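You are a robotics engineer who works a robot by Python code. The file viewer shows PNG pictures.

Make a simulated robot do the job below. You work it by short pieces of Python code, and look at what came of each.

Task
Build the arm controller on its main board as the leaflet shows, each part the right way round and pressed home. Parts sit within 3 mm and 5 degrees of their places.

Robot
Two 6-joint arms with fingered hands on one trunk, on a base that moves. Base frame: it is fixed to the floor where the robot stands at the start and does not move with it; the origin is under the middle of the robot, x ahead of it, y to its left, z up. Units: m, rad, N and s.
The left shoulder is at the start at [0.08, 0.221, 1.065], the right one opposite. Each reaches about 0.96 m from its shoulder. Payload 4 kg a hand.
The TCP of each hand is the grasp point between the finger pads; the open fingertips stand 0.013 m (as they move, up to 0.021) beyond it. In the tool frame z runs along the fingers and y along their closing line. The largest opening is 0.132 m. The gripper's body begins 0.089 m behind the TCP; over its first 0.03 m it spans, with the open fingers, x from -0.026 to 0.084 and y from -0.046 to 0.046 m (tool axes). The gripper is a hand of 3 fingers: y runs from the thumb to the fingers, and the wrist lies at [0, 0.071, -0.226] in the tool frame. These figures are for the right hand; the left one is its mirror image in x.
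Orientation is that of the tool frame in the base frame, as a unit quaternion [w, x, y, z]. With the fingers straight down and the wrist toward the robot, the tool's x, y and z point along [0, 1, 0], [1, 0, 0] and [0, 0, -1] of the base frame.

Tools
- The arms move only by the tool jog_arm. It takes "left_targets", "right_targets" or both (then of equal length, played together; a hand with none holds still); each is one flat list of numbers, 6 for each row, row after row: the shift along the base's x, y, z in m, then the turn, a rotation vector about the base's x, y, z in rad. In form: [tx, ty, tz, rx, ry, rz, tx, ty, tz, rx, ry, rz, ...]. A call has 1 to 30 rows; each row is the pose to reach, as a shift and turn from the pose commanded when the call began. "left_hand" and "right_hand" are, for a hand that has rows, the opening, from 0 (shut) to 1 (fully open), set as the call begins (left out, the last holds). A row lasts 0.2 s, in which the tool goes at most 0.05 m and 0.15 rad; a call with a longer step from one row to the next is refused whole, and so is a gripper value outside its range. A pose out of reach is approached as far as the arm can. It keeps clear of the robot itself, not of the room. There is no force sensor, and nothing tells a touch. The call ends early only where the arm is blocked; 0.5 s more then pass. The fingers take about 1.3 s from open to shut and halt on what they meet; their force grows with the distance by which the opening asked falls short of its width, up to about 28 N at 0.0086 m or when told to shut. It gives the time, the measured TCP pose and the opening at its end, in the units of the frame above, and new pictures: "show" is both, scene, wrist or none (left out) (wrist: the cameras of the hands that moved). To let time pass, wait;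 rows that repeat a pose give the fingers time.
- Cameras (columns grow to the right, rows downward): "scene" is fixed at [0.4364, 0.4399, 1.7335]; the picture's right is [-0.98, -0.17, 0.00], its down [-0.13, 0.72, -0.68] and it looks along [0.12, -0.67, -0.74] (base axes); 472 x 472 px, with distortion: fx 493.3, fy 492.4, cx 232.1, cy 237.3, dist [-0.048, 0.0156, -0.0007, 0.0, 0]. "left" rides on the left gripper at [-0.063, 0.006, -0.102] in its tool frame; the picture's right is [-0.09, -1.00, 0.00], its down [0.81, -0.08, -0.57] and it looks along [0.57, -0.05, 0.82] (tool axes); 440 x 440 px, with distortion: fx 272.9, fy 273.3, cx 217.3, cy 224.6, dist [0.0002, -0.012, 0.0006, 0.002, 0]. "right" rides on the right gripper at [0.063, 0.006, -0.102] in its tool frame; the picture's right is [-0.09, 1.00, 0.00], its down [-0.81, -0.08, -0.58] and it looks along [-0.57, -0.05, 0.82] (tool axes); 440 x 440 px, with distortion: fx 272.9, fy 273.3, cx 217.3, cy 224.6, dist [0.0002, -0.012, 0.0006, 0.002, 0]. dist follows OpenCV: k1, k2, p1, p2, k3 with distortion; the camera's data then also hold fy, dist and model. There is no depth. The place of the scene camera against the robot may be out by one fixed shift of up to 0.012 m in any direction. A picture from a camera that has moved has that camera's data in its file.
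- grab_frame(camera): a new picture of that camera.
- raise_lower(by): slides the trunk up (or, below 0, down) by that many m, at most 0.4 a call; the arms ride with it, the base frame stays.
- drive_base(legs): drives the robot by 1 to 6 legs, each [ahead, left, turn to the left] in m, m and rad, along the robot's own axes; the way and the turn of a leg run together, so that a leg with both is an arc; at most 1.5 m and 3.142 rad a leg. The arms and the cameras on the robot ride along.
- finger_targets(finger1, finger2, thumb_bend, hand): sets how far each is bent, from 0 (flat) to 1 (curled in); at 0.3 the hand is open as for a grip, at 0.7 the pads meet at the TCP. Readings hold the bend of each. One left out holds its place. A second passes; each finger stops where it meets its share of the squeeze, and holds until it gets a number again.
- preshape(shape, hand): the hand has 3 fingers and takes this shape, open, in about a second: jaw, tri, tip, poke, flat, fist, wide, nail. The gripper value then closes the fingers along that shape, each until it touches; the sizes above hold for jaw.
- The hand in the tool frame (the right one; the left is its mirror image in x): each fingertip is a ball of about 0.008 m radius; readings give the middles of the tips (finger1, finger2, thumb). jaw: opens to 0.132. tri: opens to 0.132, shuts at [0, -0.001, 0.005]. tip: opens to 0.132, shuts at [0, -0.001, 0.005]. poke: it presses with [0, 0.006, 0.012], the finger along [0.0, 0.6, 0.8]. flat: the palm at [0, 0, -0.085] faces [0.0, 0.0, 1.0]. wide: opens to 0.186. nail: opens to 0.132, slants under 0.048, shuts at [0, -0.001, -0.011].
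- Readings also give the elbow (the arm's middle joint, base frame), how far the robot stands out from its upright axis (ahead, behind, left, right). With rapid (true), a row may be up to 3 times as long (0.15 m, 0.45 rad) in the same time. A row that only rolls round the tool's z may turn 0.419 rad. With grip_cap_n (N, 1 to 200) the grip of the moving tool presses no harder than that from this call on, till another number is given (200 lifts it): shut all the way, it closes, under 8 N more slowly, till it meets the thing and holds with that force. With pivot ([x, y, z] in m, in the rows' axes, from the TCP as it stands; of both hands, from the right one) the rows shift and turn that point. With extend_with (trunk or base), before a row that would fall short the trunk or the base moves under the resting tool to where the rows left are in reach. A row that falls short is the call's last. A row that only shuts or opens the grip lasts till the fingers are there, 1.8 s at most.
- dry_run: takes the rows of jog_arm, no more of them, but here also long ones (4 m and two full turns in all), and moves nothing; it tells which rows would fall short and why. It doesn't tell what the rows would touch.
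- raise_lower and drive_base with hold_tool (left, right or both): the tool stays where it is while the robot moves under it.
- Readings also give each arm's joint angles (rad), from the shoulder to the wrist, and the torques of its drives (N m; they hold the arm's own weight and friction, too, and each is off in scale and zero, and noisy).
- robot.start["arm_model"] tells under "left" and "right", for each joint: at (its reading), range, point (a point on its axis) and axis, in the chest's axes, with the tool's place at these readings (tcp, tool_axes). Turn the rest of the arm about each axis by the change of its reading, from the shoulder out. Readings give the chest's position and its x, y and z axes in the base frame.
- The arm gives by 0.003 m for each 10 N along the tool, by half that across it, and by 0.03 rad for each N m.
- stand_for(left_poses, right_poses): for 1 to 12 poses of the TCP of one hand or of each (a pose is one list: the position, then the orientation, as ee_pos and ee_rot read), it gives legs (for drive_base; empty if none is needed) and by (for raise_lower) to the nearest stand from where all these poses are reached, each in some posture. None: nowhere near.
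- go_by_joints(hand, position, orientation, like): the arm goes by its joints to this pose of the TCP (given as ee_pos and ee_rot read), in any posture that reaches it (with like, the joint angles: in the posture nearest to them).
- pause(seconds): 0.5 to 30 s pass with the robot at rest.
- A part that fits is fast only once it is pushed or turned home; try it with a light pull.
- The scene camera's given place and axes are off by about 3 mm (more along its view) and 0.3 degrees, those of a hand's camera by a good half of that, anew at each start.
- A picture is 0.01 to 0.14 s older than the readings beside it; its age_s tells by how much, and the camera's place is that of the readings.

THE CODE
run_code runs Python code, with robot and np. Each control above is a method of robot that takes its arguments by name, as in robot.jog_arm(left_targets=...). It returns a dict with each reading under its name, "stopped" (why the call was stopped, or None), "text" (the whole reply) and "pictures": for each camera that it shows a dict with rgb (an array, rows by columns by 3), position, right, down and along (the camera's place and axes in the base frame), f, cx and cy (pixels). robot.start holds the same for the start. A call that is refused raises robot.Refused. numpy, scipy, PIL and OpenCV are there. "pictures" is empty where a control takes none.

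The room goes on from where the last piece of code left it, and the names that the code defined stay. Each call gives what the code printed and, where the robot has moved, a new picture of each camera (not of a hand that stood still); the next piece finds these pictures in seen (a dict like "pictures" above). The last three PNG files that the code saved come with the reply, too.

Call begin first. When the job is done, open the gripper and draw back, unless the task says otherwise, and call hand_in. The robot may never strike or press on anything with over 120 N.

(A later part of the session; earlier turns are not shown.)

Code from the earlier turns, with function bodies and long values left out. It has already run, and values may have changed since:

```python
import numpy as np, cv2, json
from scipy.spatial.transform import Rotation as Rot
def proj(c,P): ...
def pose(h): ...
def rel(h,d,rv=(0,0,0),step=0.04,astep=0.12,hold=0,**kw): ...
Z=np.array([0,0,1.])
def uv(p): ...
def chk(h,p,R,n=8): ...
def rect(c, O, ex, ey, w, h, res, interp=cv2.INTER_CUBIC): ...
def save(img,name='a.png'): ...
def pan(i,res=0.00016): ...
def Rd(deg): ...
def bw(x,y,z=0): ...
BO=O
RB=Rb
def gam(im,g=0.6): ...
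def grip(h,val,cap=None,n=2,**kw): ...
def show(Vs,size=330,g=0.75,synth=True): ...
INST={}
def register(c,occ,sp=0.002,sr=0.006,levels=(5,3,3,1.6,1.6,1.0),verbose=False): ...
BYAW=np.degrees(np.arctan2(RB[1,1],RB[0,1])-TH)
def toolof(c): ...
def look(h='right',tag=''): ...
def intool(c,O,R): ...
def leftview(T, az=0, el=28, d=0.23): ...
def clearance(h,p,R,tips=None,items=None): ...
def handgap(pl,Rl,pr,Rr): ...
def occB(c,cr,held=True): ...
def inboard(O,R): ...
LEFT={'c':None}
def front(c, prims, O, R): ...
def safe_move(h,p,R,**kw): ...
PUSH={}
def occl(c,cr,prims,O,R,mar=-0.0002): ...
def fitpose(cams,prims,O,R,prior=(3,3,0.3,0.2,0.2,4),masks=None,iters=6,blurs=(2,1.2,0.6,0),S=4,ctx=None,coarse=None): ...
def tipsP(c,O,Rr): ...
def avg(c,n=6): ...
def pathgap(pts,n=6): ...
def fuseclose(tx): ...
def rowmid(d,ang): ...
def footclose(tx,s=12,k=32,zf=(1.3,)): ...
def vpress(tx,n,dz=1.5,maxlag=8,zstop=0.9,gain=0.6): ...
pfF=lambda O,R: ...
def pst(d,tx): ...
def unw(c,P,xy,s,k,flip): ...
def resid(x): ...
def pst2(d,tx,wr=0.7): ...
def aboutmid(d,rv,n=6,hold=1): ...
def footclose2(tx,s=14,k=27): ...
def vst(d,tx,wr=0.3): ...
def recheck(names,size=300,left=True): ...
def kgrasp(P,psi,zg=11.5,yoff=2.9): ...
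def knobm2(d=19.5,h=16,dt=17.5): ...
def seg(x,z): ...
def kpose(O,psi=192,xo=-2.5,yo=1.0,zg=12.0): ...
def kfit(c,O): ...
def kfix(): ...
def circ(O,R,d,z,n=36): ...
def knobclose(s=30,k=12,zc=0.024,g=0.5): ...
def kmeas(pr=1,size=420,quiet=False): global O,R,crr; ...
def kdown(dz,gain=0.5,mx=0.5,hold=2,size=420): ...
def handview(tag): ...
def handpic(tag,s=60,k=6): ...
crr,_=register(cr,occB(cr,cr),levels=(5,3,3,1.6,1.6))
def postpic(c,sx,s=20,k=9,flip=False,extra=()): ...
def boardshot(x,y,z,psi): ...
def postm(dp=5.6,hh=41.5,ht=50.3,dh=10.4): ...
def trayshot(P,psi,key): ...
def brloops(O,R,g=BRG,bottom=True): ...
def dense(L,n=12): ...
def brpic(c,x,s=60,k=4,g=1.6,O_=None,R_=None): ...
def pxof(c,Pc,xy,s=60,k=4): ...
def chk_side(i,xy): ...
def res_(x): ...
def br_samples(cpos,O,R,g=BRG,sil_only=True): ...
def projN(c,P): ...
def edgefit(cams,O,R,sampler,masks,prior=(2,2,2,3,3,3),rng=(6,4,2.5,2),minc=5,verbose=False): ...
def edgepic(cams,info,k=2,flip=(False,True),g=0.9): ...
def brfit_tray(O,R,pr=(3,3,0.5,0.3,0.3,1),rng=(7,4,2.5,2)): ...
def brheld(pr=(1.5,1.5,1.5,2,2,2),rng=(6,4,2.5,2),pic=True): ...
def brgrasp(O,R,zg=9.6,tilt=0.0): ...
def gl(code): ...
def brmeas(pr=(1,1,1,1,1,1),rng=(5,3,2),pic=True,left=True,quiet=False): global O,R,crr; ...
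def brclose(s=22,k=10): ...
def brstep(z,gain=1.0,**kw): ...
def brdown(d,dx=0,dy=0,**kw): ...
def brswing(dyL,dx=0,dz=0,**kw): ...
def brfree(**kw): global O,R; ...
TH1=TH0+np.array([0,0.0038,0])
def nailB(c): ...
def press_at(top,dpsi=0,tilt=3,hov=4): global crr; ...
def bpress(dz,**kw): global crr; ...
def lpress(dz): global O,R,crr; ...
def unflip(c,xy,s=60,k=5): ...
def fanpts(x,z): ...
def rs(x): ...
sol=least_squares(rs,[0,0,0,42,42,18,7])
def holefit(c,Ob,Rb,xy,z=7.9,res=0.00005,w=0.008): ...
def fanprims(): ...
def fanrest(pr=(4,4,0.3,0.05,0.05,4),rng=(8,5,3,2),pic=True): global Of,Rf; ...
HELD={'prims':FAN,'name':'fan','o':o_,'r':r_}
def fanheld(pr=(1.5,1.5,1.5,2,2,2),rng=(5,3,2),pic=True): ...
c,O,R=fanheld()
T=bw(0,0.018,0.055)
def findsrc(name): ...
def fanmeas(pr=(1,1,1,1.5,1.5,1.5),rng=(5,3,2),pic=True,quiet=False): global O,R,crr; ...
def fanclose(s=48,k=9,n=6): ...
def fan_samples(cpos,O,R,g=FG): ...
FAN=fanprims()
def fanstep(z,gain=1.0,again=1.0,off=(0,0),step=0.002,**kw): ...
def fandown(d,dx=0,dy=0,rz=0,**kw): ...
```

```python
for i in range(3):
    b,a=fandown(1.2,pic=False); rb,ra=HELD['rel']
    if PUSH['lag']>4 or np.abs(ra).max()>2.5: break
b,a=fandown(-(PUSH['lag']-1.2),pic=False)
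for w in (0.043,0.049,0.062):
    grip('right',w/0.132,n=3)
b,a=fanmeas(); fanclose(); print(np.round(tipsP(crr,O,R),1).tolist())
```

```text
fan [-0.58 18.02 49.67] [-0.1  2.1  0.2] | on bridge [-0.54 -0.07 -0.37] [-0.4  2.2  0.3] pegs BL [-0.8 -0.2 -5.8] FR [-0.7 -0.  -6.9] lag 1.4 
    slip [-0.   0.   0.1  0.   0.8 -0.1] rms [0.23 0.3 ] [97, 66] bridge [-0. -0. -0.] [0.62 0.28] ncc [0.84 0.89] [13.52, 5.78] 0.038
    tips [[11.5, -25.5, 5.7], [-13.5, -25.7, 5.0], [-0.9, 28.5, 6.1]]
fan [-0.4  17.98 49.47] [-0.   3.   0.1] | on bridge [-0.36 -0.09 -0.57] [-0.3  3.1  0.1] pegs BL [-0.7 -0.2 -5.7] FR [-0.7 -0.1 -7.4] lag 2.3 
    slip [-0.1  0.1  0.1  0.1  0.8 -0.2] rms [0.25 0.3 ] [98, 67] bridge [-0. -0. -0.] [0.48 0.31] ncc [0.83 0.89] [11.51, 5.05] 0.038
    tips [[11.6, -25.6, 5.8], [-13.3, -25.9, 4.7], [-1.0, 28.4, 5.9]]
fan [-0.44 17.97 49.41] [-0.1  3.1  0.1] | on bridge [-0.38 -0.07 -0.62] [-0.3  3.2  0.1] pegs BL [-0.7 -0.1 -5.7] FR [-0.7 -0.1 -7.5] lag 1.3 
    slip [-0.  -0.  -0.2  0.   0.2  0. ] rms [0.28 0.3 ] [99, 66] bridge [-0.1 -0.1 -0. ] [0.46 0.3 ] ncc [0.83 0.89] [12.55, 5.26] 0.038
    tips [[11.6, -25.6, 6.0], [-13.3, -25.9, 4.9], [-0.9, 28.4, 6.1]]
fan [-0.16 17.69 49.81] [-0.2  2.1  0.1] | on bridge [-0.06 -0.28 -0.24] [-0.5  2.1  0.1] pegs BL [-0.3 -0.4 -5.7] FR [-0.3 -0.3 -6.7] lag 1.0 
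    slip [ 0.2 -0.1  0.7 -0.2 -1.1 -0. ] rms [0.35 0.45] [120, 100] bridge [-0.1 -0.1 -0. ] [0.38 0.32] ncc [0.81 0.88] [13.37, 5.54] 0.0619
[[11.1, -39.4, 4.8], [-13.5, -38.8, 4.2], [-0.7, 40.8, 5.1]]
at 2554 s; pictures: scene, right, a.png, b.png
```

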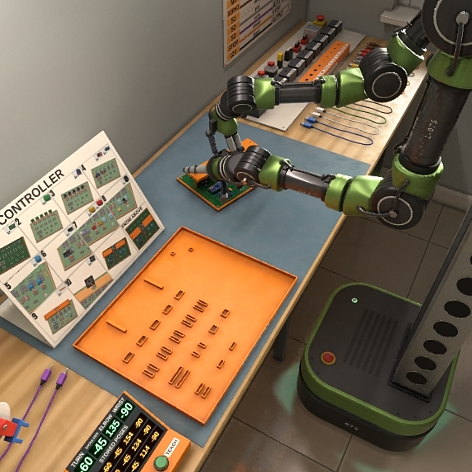

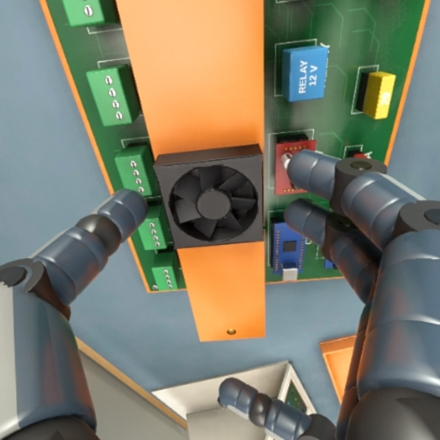

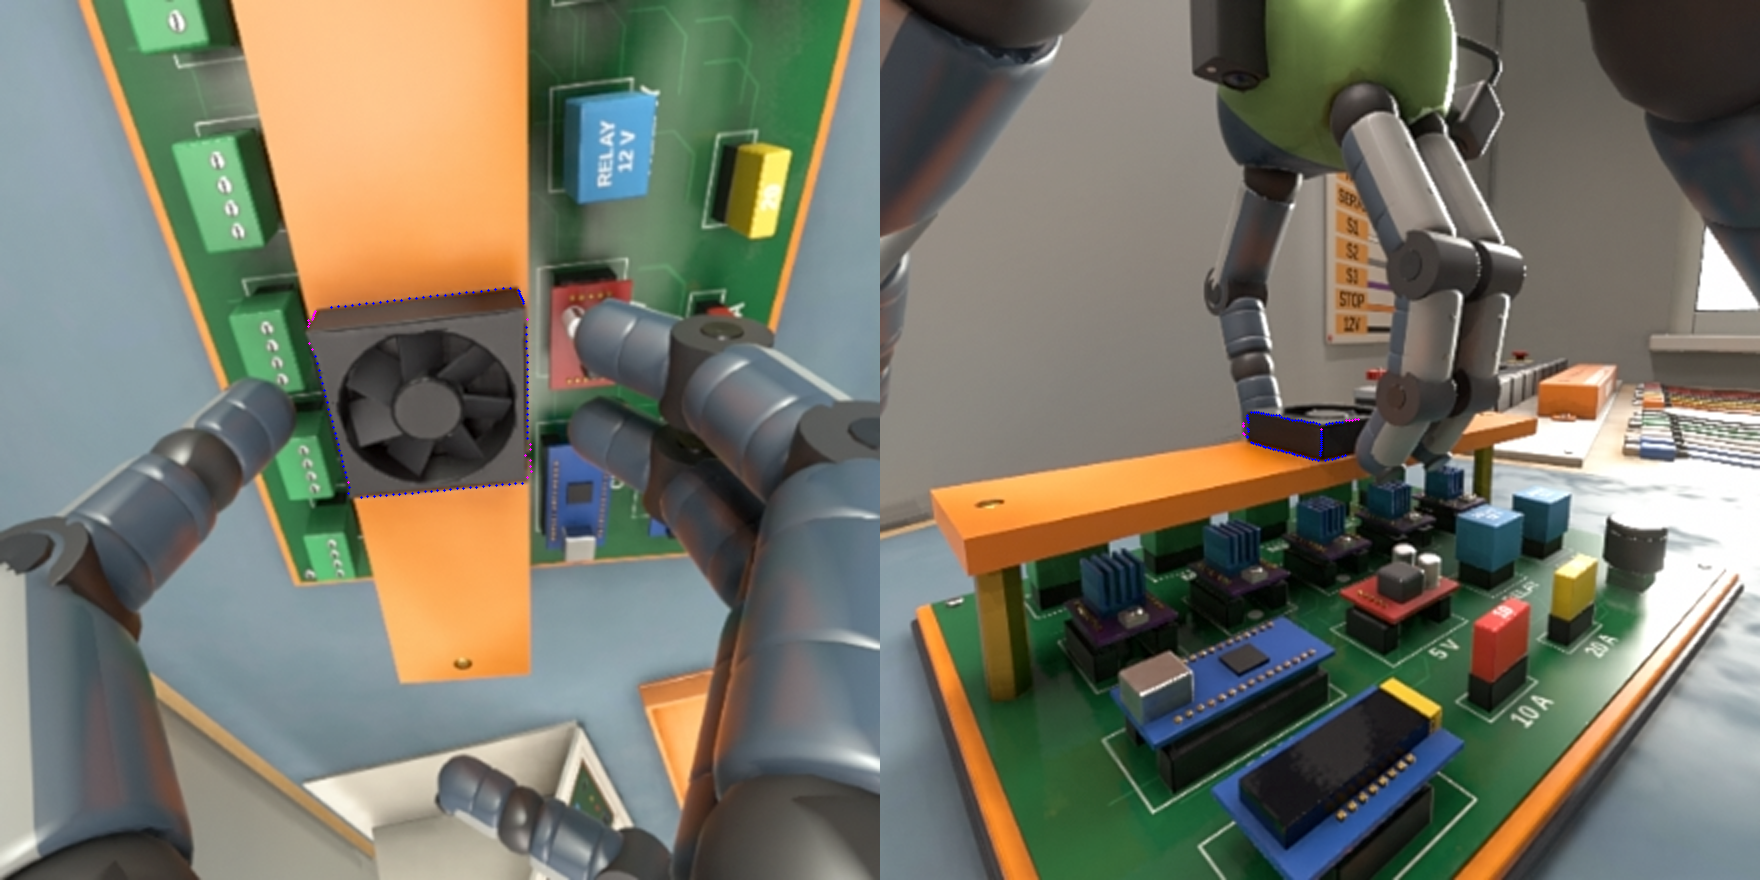

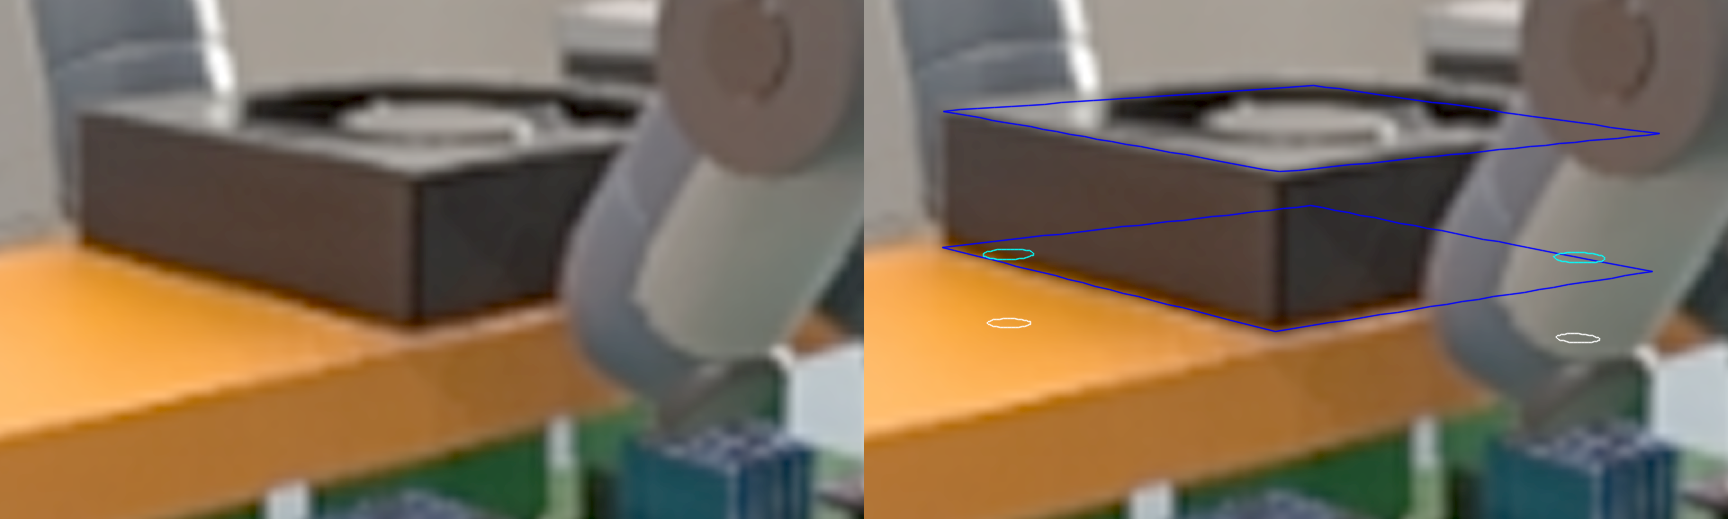

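```python
O,R=bw(0.0,0.0179,0.0501),RB.copy()
rel('right',Z*0.03,step=0.008,hold=1)
def fanfree(**kw):
    cr=look('right'); HELD['o'],HELD['r']=intool(cr,O,R); c2,_=register(cr,occB(cr,cr),levels=(5,3,3,1.6,1.6)); HELD['o'],HELD['r']=intool(c2,O,R)
    return fanmeas(**kw)
b,a=fanfree(pr=(1,1,1,0.7,0.7,1.5),pic=False)
for dpsi in (0,15,27):
    Rt=Rd(BYAW+180+dpsi)@Rot.from_rotvec([np.radians(3),0,0]).as_matrix(); pt=bw(0,0.018,0.061)-Rt@TH1
    print(dpsi,chk('right',pt,Rt)[0],handgap(*pose('left'),pt-Z*0.008,Rt))
HELD['prims']=FAN
HS=HELD; HELD={}; INST['fan']=(FAN,np.array([0,17.9,50.1])*1e-3,np.eye(3))
try: press_at(bw(0.0,0.0179,0.061),20,hov=4)
finally: HELD=HS; INST.pop('fan')
b,a=fanfree(pr=(1,1,1,0.7,0.7,1.5)); fanclose()
```

```text
fan [-0.05 17.85 50.39] [-0.2  0.4  0.3] | on bridge [ 0.14 -0.25  0.27] [-0.7  0.4  0.4] pegs BL [-0.  -0.4 -5.8] FR [ 0.2 -0.2 -5.7] lag 29.9 
    slip [-0.1 -0.   0.3 -0.2  0.4  0.3] rms [0.65 0.34] [120, 149] bridge [-0.2  0.   0.1] [0.19 0.21] ncc [0.84 0.88] [13.62, 5.94] 0.0619
0 0.82 7.6
15 0.6 8.2
27 0.31 20.9
press pose 0.49 8.6
Traceback (most recent call last):
  File "code548", line 12, in <module>
    try: press_at(bw(0.0,0.0179,0.061),20,hov=4)
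         ~~~~~~~~^^^^^^^^^^^^^^^^^^^^^^^^^^^^^^^
  File "code515", line 13, in press_at
    assert handgap(*pose('left'),pt-Z*0.008,Rt)>10
           ^^^^^^^^^^^^^^^^^^^^^^^^^^^^^^^^^^^^^^^
AssertionError
at 2557 s; pictures: scene, right
```

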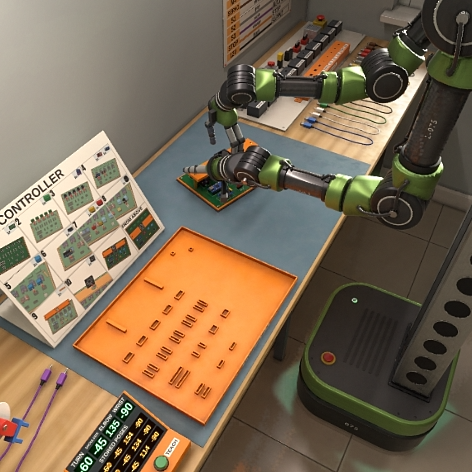

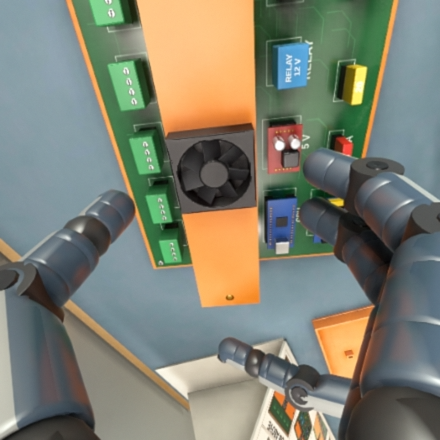

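```python
pl,Rl=leftview(T,48,11,0.235); print(clearance('left',pl,Rl),[round(s[1],2) for s in sol('left',pl,Rl)][:1])
assert clearance('left',pl,Rl)[0]>15
safe_move('left',pl,Rl,step=0.015,hold=1); LEFT['c']=None
HS=HELD; HELD={}; INST['fan']=(FAN,np.array([0,17.9,50.1])*1e-3,np.eye(3))
try: press_at(bw(0.0,0.0179,0.061),15,hov=4)
finally: HELD=HS; INST.pop('fan')
b,a=fanfree(pr=(1,1,1,0.7,0.7,1.5)); fanclose(s=40,k=11)
```

```text
(42.3, 'bridge:plate', 10) [0.31]
press pose 0.6 32.8
ncc 0.8696932792663574 [ 0.4 18.  71. ]
ncc 0.8767873048782349 [-0.9 17.9 64.5]
fan [ 0.01 17.86 50.42] [-0.1  0.1  0.2] | on bridge [0.18 0.02 0.35] [-0.3  0.2  0.2] pegs BL [ 0.1 -0.1 -5.7] FR [ 0.2  0.  -5.6] lag -0.0 
    slip [ 0.1  0.   0.   0.1 -0.2 -0.2] rms [0.3  0.24] [98, 149] bridge [-0.2 -0.3  0. ] [0.36 0.24] ncc [0.88 0.89] [10.89, 5.24] 0.0738
at 2562 s; pictures: scene, right, left, a.png, b.png
```

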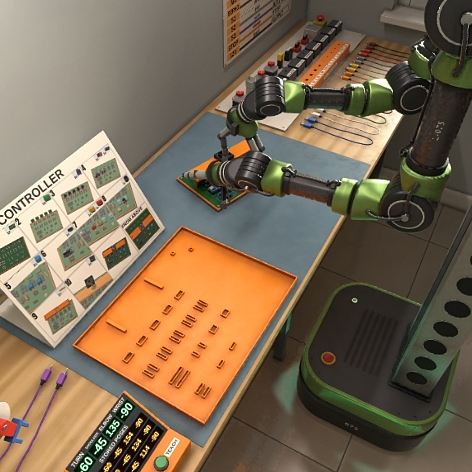

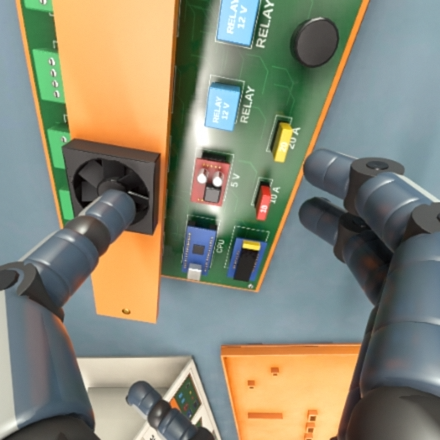

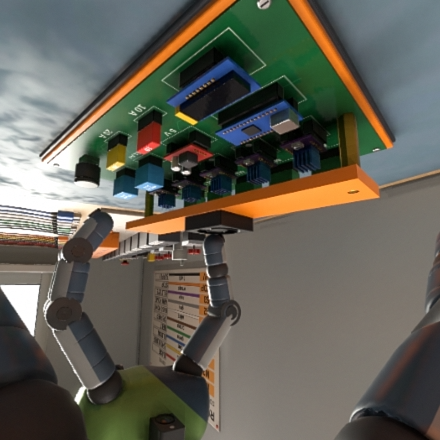

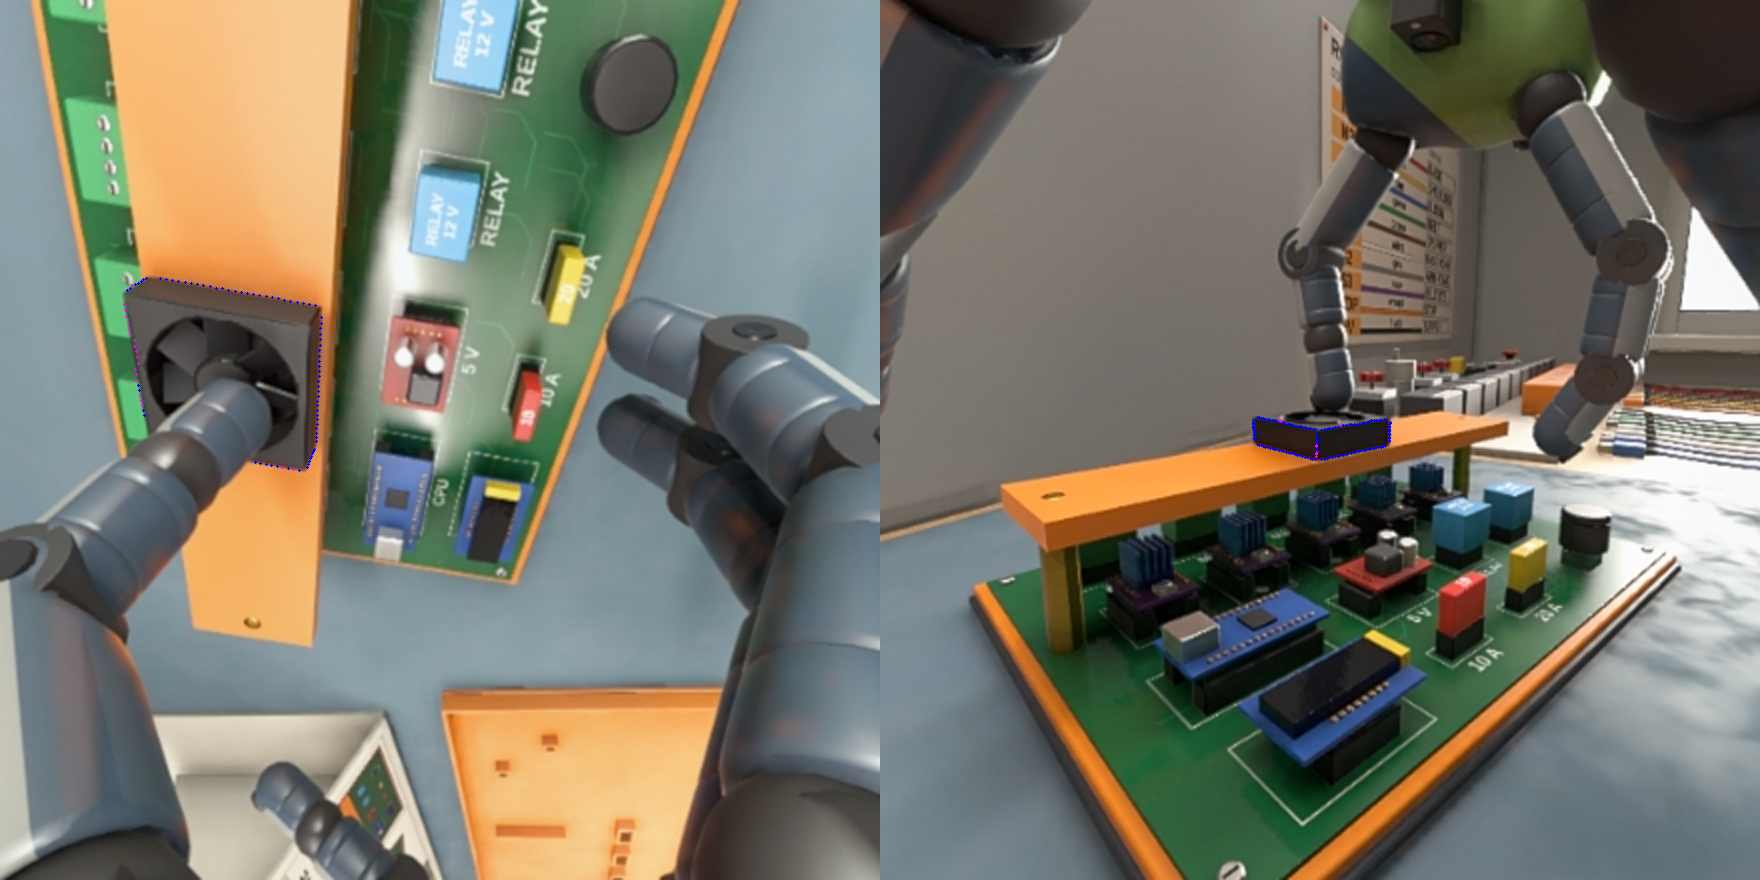

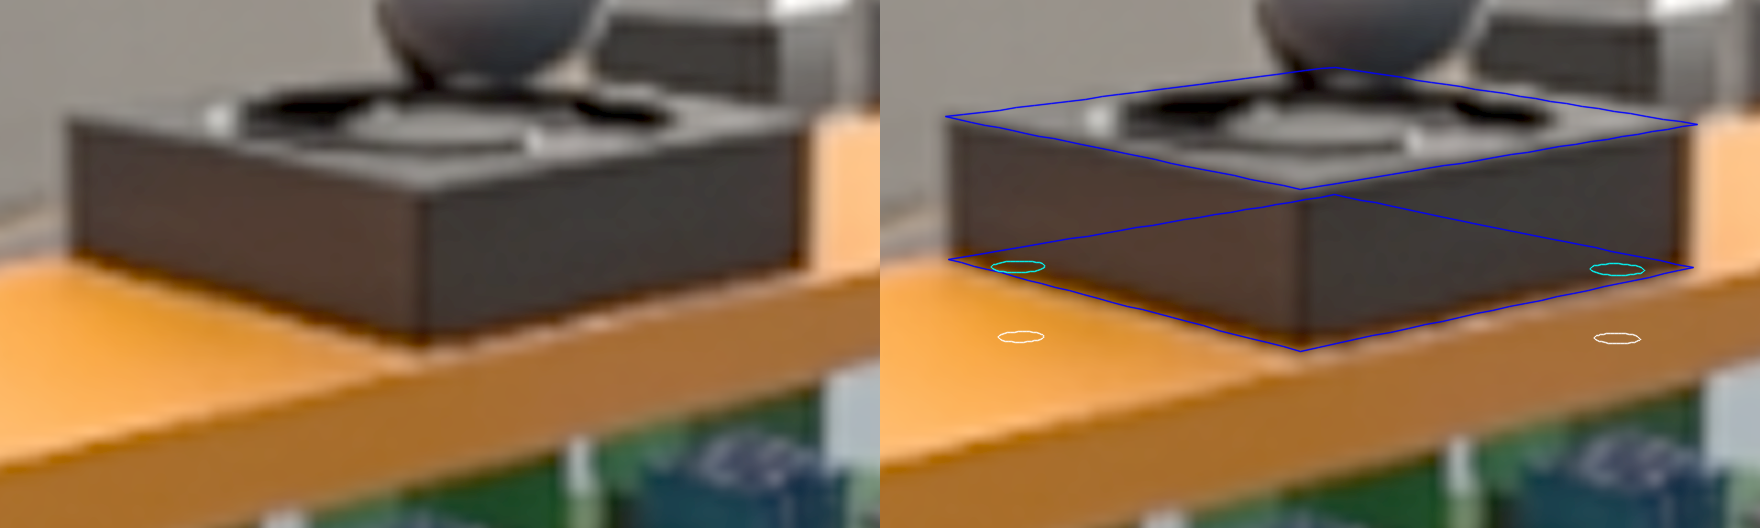

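```python
for dz in (4,2.5,2.5,2.5,2.5,2):
    rel('right',[0,0,-dz*1e-3],step=0.002,hold=1); PUSH['cmd']-=dz
    b,a=fanfree(pr=(1,1,1,0.7,0.7,1.5),pic=False); nb=nailB(crr); print('    nail',np.round(nb,1),'bridge',np.round(inboard(*HELD['br'])[1],1))
    if np.hypot(nb[0],nb[1]-17.9)>4.5 or abs(inboard(*HELD['br'])[1][0])>2.5 or PUSH['lag']>10.5: break
fanclose(s=40,k=11)
```

```text
fan [ 0.02 17.84 50.46] [0.  0.1 0.2] | on bridge [ 0.19 -1.2   0.72] [-0.4 -0.1 -0.4] pegs BL [ 0.3 -1.1 -5.4] FR [ 0.1 -1.4 -5.1] lag 1.0 
    slip [ 0.  -0.   0.   0.2 -0.1  0. ] rms [0.37 0.27] [97, 149] bridge [-0.2  1.  -0.3] [0.83 0.2 ] ncc [0.88 0.89] [10.1, 5.41] 0.0738
    nail [-0.8 17.8 61.6] bridge [0.5 0.1 0.6]
fan [ 0.11 17.9  50.44] [0.  0.1 0.2] | on bridge [ 0.19 -1.67  0.83] [-0.6  0.1  0.2] pegs BL [ 0.1 -1.8 -5.3] FR [ 0.2 -1.7 -5. ] lag 2.7 
    slip [ 0.1  0.1 -0.  -0.   0.   0. ] rms [0.45 0.3 ] [98, 149] bridge [-0.1  1.5 -0.5] [0.55 0.33] ncc [0.87 0.89] [8.35, 4.67] 0.0735
    nail [-0.9 18.2 61.1] bridge [0.6 0.  0.1]
fan [ 0.07 17.87 50.48] [ 0.1 -0.   0.3] | on bridge [ 0.28 -0.03  0.45] [-0.1 -0.   0.3] pegs BL [ 0.2 -0.1 -5.6] FR [ 0.4  0.  -5.5] lag 5.1 
    slip [-0.  -0.   0.1  0.  -0.1  0. ] rms [0.46 0.3 ] [99, 149] bridge [-0.2 -0.2 -0. ] [0.26 0.21] ncc [0.87 0.89] [8.13, 2.9] 0.074
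    nail [-1.  18.2 61.6] bridge [ 0.2 -0.  -0. ]
fan [-0.01 17.78 50.57] [ 0.2 -0.1  0.2] | on bridge [ 0.21 -0.04  0.46] [-0.1 -0.   0.2] pegs BL [ 0.2 -0.1 -5.6] FR [ 0.3  0.  -5.5] lag 7.0 
    slip [-0.1 -0.1  0.1  0.1 -0.  -0. ] rms [0.46 0.27] [99, 149] bridge [-0.2 -0.3  0. ] [0.2  0.22] ncc [0.87 0.89] [7.08, 2.64] 0.0732
    nail [-1.1 18.  61.2] bridge [ 0.2 -0.   0. ]
fan [ 0.1  17.83 50.54] [ 0.2 -0.2  0.1] | on bridge [ 0.33 -0.04  0.54] [ 0.2 -0.2  0.1] pegs BL [ 0.3 -0.1 -5.5] FR [ 0.4  0.  -5.5] lag 8.9 
    slip [ 0.1  0.  -0.   0.1 -0.2 -0.1] rms [0.37 0.24] [99, 149] bridge [-0.2 -0.2 -0.1] [0.22 0.21] ncc [0.86 0.89] [5.88, 1.47] 0.0734
    nail [-1.  18.1 60.9] bridge [ 0.1 -0.  -0. ]
fan [ 0.02 17.79 50.61] [ 0.4 -0.2  0.2] | on bridge [ 0.3  -0.04  0.52] [ 0.2 -0.2  0.1] pegs BL [ 0.3 -0.1 -5.5] FR [ 0.4  0.  -5.5] lag 10.9 
    slip [-0.1 -0.   0.1  0.1  0.   0. ] rms [0.4  0.24] [99, 149] bridge [-0.3 -0.3  0. ] [0.19 0.2 ] ncc [0.87 0.89] [4.96, 0.31] 0.0739
    nail [-1.  17.9 61.3] bridge [ 0.2 -0.   0. ]
at 2566 s; pictures: scene, right, b.png
```

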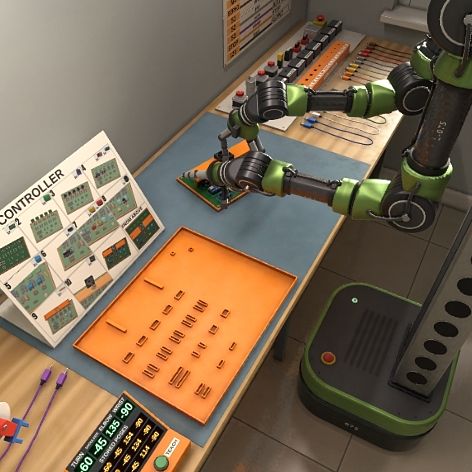

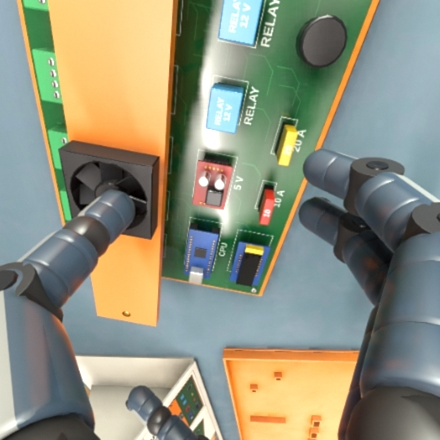

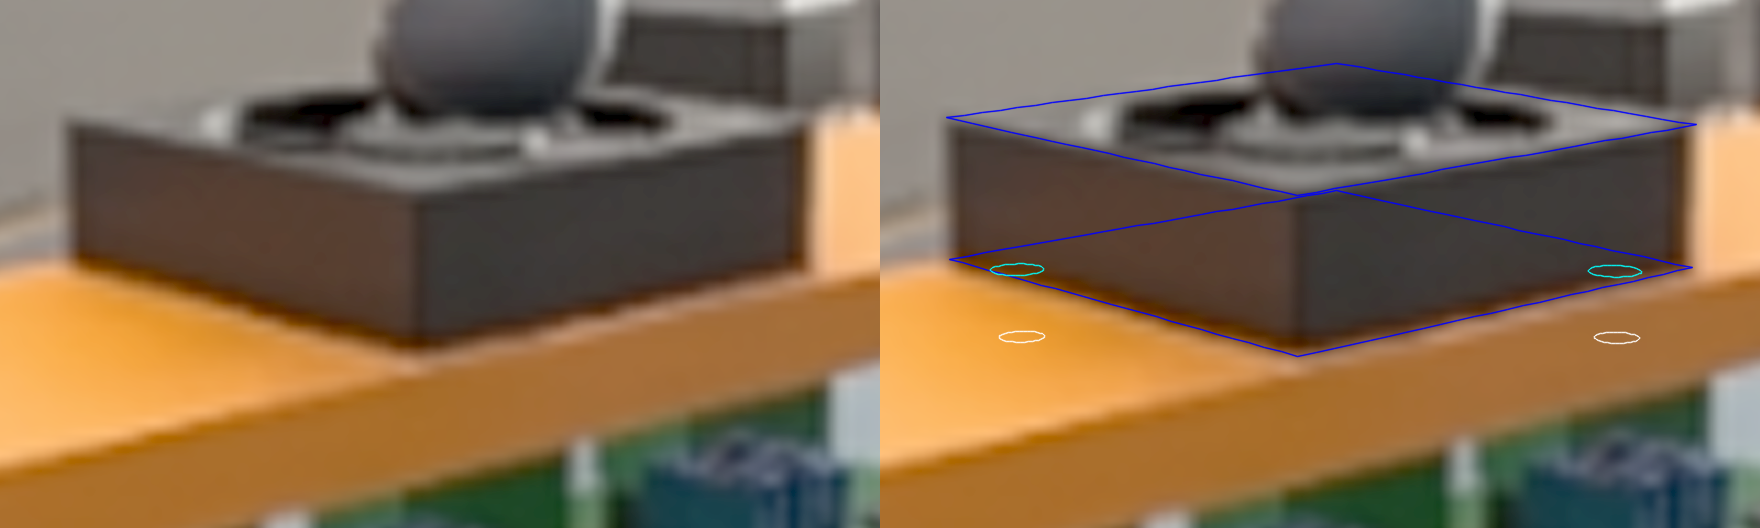

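```python
rel('right',Z*0.018,step=0.003,hold=1); rel('right',Z*0.03,step=0.01,hold=1)
b,a=fanfree(pr=(1,1,1,0.7,0.7,1.5),pic=False)
HELD={}; INST['fan']=(FAN,np.array([0,17.9,50.4])*1e-3,np.eye(3))
print(list(INST.keys()))
Rt=Rd(BYAW+180); pt=bw(0.045,-0.045,0.125); print(handgap(*pose('left'),pt,Rt)); assert handgap(*pose('left'),pt,Rt)>15
safe_move('right',pt,Rt,hold=2)
names=[k for k in INST if k not in ('bridge','fan') and not k.startswith('T') and not k.startswith('D')]; print(names)
recheck(names,size=220)
```

```text
fan [ 0.16 18.08 50.48] [-0.1  0.1  0.1] | on bridge [ 0.19 -1.    0.59] [-0.7  0.1 -0.1] pegs BL [ 0.2 -1.1 -5.6] FR [ 0.2 -1.1 -5.2] lag 47.5 
    slip [ 0.1  0.3 -0.2 -0.5  0.4 -0. ] rms [0.35 0.27] [107, 149] bridge [-0.1  1.  -0.2] [0.46 0.23] ncc [0.85 0.86] [10.32, 6.12] 0.0745
['T5', 'T4', 'T3', 'T1', 'D1', 'nano', 'D2', 'T2', 'F1', 'F2', 'buck', 'R1', 'oled', 'knob', 'D3', 'D4', 'D5', 'R2', 'bridge', 'fan']
57.3
['nano', 'F1', 'F2', 'buck', 'R1', 'oled', 'knob', 'R2']
nano was [-72.   -28.     3.73] now [-72.   -27.87   3.74] [ 0.6  0.1 -0.1]
F1 was [-16.   -66.     0.86] now [-15.34 -65.31   0.84] [ 2.2 -1.6  1.6]
F2 was [ 26.   -66.     0.84] now [ 26.47 -65.55   0.87] [ 1.7 -0.7  1.3]
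buck was [-10.   -28.     3.83] now [ -9.69 -28.2    3.84] [ 0.3 -0.1 -0.3]
R1 was [ 40.   -28.     0.61] now [ 39.81 -28.05   0.61] [ 0.1  0.4 -0.4]
oled was [-72.   -67.     3.67] now [-71.76 -66.97   3.57] [ 1.1 -0.8  0.3]
knob was [ 76.   -66.     8.93] now [ 75.81 -66.1    8.74] [-0.   1.2 -2.1]
R2 was [ 80.   -28.     0.66] now [ 79.6  -27.75   0.6 ] [0.9 0.6 0.7]
at 2570 s; pictures: scene, right
```

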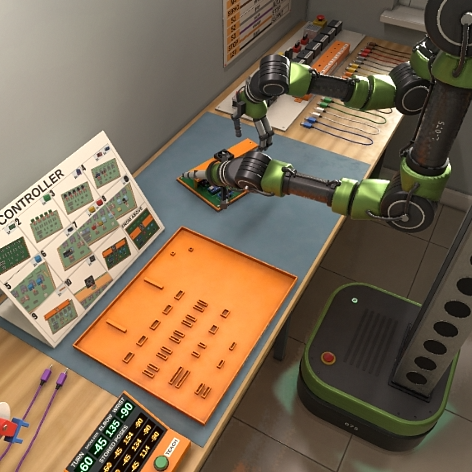

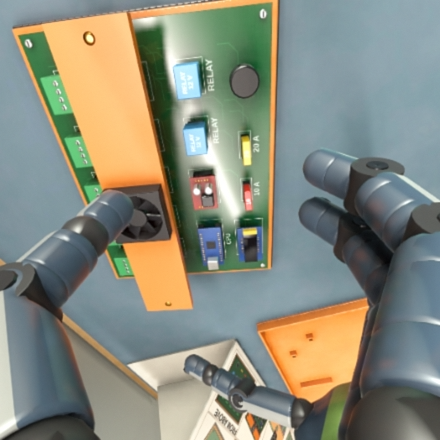

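```python
Rt=Rd(BYAW+180); pt=bw(0.045,0.055,0.125); print(chk('right',pt,Rt)[0],handgap(*pose('left'),pt,Rt),clearance('right',pt,Rt))
safe_move('right',pt,Rt,hold=2)
recheck(['T1','T2','T3','T4','T5'],size=220,left=False)
import shutil; shutil.copy('a.png','t.png')
cl=avg(look('left'),6); cr=look('right'); crr,_=register(cr,occB(cr,cr),levels=(5,3,3,1.6,1.6)); clr,n2=register(cl,occB(cl,crr),sp=0.003,sr=0.008,levels=(8,5,5,3,3,1.6,1.6)); allV=[]
for name in ['D1','D2','D3','D4','D5']:
    prims,O0,Rp=INST.pop(name)
    try:
        O1,R1=BO+RB@O0,RB@Rp; ms=[occl(clr,crr,prims,O1,R1)|front(clr,prims,O1,R1)]
        O1,R1,x,sd,Vs=fitpose([clr],prims,O1,R1,prior=(0.4,0.4,1.5,2,2,2),masks=ms,iters=7,blurs=(1.2,0.8,0.5,0),S=5,coarse=False)
        b,a=inboard(O1,R1@Rp.T); print(name,'was',np.round(O0*1000,2),'now',np.round(b,2),np.round(a,1)); allV+=list(Vs)
    finally: INST[name]=(prims,O0,Rp)
save(show(allV,220),'d.png')
save(gam(cv2.resize(cl['rgb'][::-1,::-1][190:400,30:410],None,fx=4,fy=4,interpolation=cv2.INTER_CUBIC),0.65),'e.png')
```

```text
0.65 132.6 (48.9, 'fan:fan', 8)
T1 was [-80.   62.    0.3] now [-79.59  60.88   0.74] [-1.7  1.9 -0.8]
T2 was [-40.    62.     0.08] now [-40.25  61.08   0.49] [-0.9  3.2  0.3]
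T3 was [ 0.  62.   0.3] now [-0.4  61.06  0.67] [-0.5  3.1  0.2]
T4 was [40.  62.   0.3] now [39.57 60.99 -0.11] [-0.7  1.9 -0.1]
T5 was [80.  62.   0.3] now [80.21 61.35  0.56] [0.5 0.6 0.7]
D1 was [-80.    18.     3.41] now [-80.05  17.96   3.31] [-0.6  0.7  0.1]
D2 was [-40.    18.     3.38] now [-39.9   17.88   3.29] [0.  0.3 0.1]
D3 was [ 0.   18.    3.47] now [ 0.28 17.85  3.82] [ 0.2 -0.7  0.3]
D4 was [40.   18.    3.49] now [40.09 17.73  3.59] [-0.7  0.6  0.8]
D5 was [80.   18.    3.48] now [80.3  17.94  3.13] [-0.8  0.5  1.7]
at 2571 s; pictures: scene, right, t.png, d.png, e.png
```

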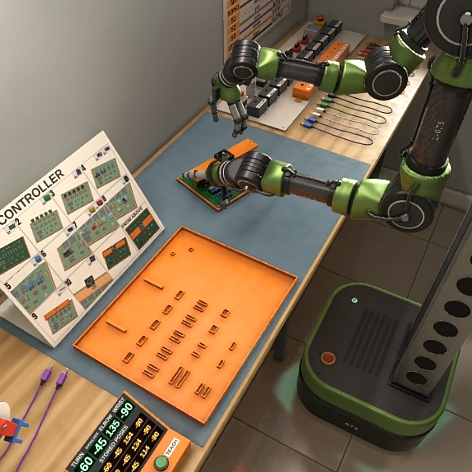

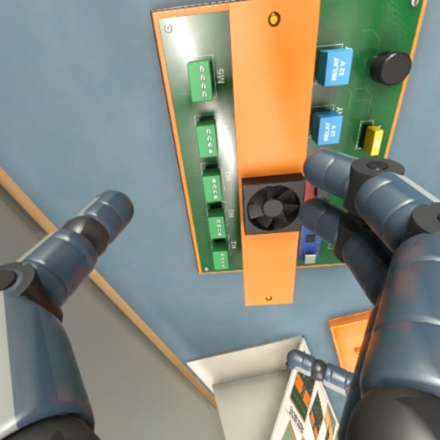

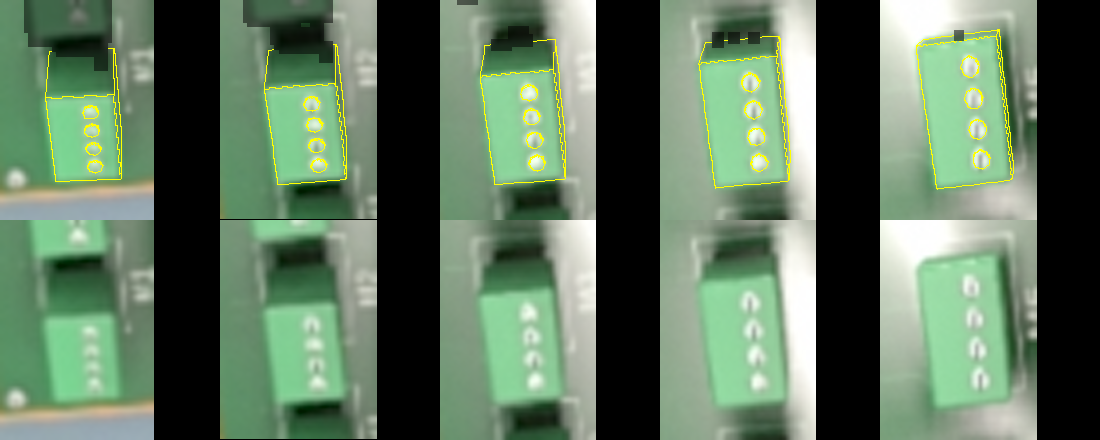

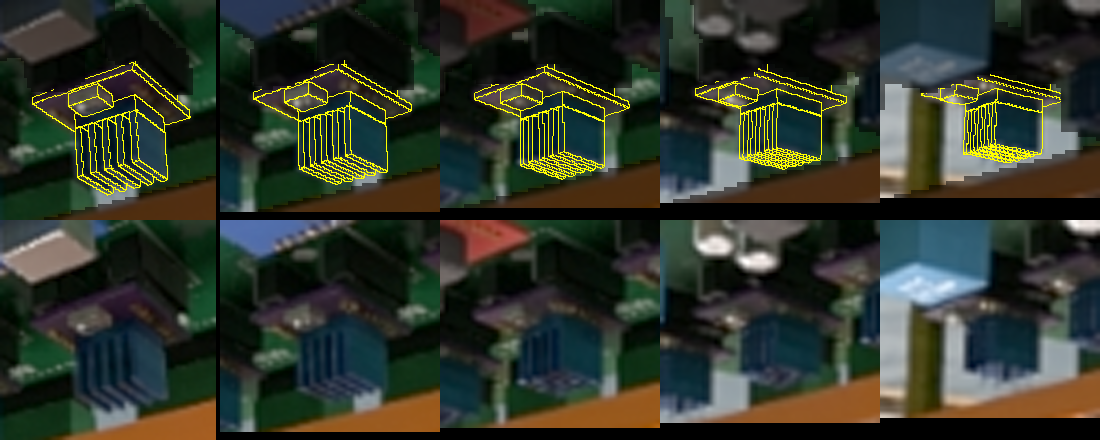

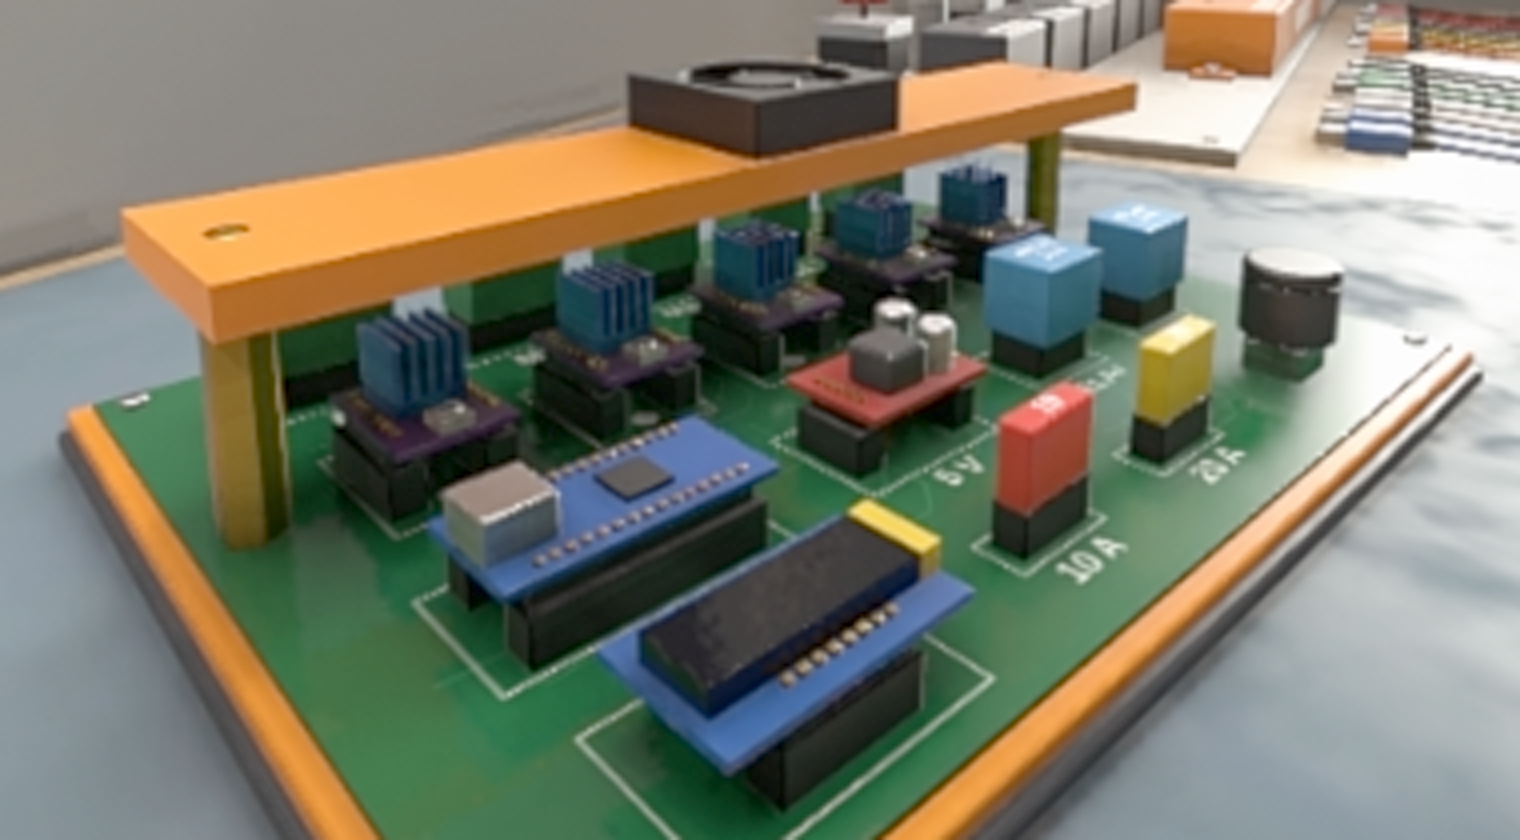

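```python
Rt=Rd(BYAW+180-20); pt=bw(0.02,0.075,0.10); print(chk('right',pt,Rt)[0],handgap(*pose('left'),pt,Rt),clearance('right',pt,Rt))
assert chk('right',pt,Rt)[0]>0.05 and clearance('right',pt,Rt)[0]>15
safe_move('right',pt,Rt,hold=2)
recheck(['T1','T2','T3','T4','T5'],size=220,left=False)
grip('right',1.0,cap=200,n=5)
Rt=Rd(BYAW+180); pt=bw(-0.03,0.0,0.22); print(chk('right',pt,Rt)[0],handgap(*pose('left'),pt,Rt),clearance('right',pt,Rt))
assert chk('right',pt,Rt)[0]>0.03 and handgap(*pose('left'),pt,Rt)>15
safe_move('right',np.r_[pose('right')[0][:2],pt[2]],pose('right')[1]); safe_move('right',pt,Rt,hold=2)
c=avg(look('right'),5)
top=rect(c,bw(0,0,0.02),RB[:,0],RB[:,1],0.29,0.22,0.00028)
L=pan(12,0.0001)[130:930]; top=cv2.resize(top,(int(top.shape[1]*800/top.shape[0]),800))
save(np.hstack([top,L]),'e.png')
```

```text
0.7 127.1 (23.0, 'fan:fan', 8)
T1 was [-80.   62.    0.3] now [-80.15  61.27   0.36] [-0.8  2.4 -0.6]
T2 was [-40.    62.     0.08] now [-39.96  61.33   0.98] [-0.6  2.8 -0.1]
T3 was [ 0.  62.   0.3] now [-0.43 61.46  0.32] [-0.2  2.1  0.1]
T4 was [40.  62.   0.3] now [39.66 61.7   0.74] [0.3 1.4 0.4]
T5 was [80.  62.   0.3] now [79.67 61.3   3.14] [-0.6  0.2 -0.2]
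0.53 71.4 (149.1, 'fan:fan', 14)
at 2577 s; pictures: scene, right, a.png
```

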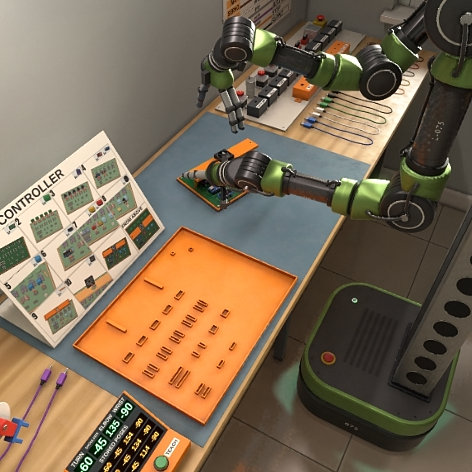

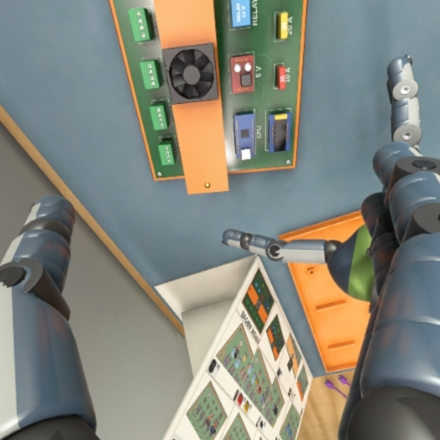

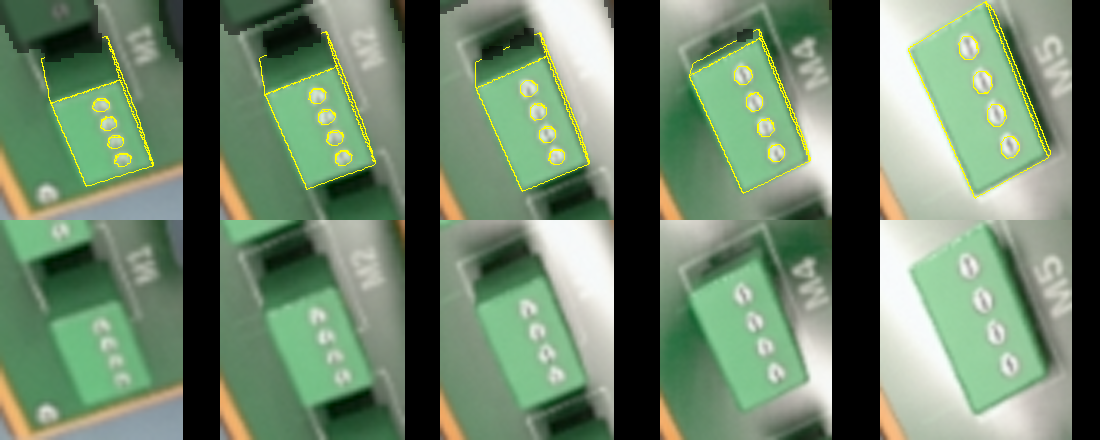

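```python
save(np.hstack([top,L]),'top1.png')
grip('right',0.6,n=3)
TC=[]
for pos,dpsi in (((0.14,0.075,0.075),-10),((0.13,0.115,0.065),20)):
    Rt=Rd(BYAW+180+dpsi); pt=bw(*pos); m_=chk('right',pt,Rt)[0]; cl_=clearance('right',pt,Rt); print(pos,m_,cl_,np.round(uv(pt),3))
```

```text
(0.14, 0.075, 0.075) 0.56 (8.3, 'bridge:plate', 8) [ 0.831 -0.587  0.869]
(0.13, 0.115, 0.065) 0.05 (23.2, 'bridge:plate', 5) [ 0.872 -0.591  0.859]
at 2579 s; pictures: scene, right
```

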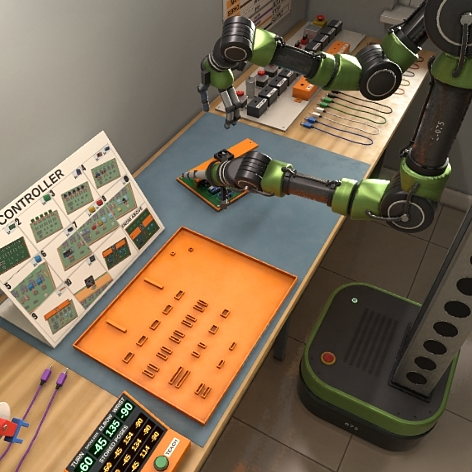

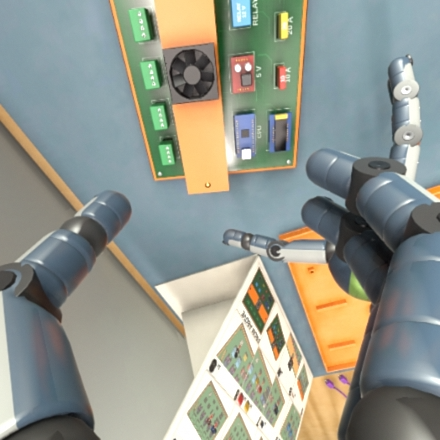

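```python
Rt=Rd(BYAW+180-10); pt=bw(0.15,0.08,0.09); print(chk('right',pt,Rt)[0],clearance('right',pt,Rt)); assert clearance('right',pt,Rt)[0]>18
safe_move('right',np.r_[pt[:2],0.96],Rt); safe_move('right',pt,Rt,step=0.02,hold=2)
recheck(['T1','T2','T3','T4','T5'],size=220,left=False)
c=avg(look('right'),5); q=proj(c,bw(0.04,0.062,0.01)).reshape(-1)[:2].astype(int)
save(gam(cv2.resize(c['rgb'][max(0,q[1]-70):q[1]+60,q[0]-70:q[0]+70],None,fx=7,fy=7,interpolation=cv2.INTER_CUBIC),0.8)[::-1,::-1].copy(),'t5.png')
```

```text
0.55 (25.2, 'bridge:plate', 8)
T1 was [-80.   62.    0.3] now [-80.42  61.87  -0.39] [-0.1  0.6  0.2]
T2 was [-40.    62.     0.08] now [-40.16  61.95   0.33] [-0.2  2.6 -0.8]
T3 was [ 0.  62.   0.3] now [ 0.13 61.67  0.55] [-0.4  2.4 -0.3]
T4 was [40.  62.   0.3] now [40.22 62.11  1.07] [ 0.7  2.8 -1.3]
T5 was [80.  62.   0.3] now [80.08 61.37  1.12] [ 0.   2.4 -0.3]
at 2582 s; pictures: scene, right, a.png, t5.png
```

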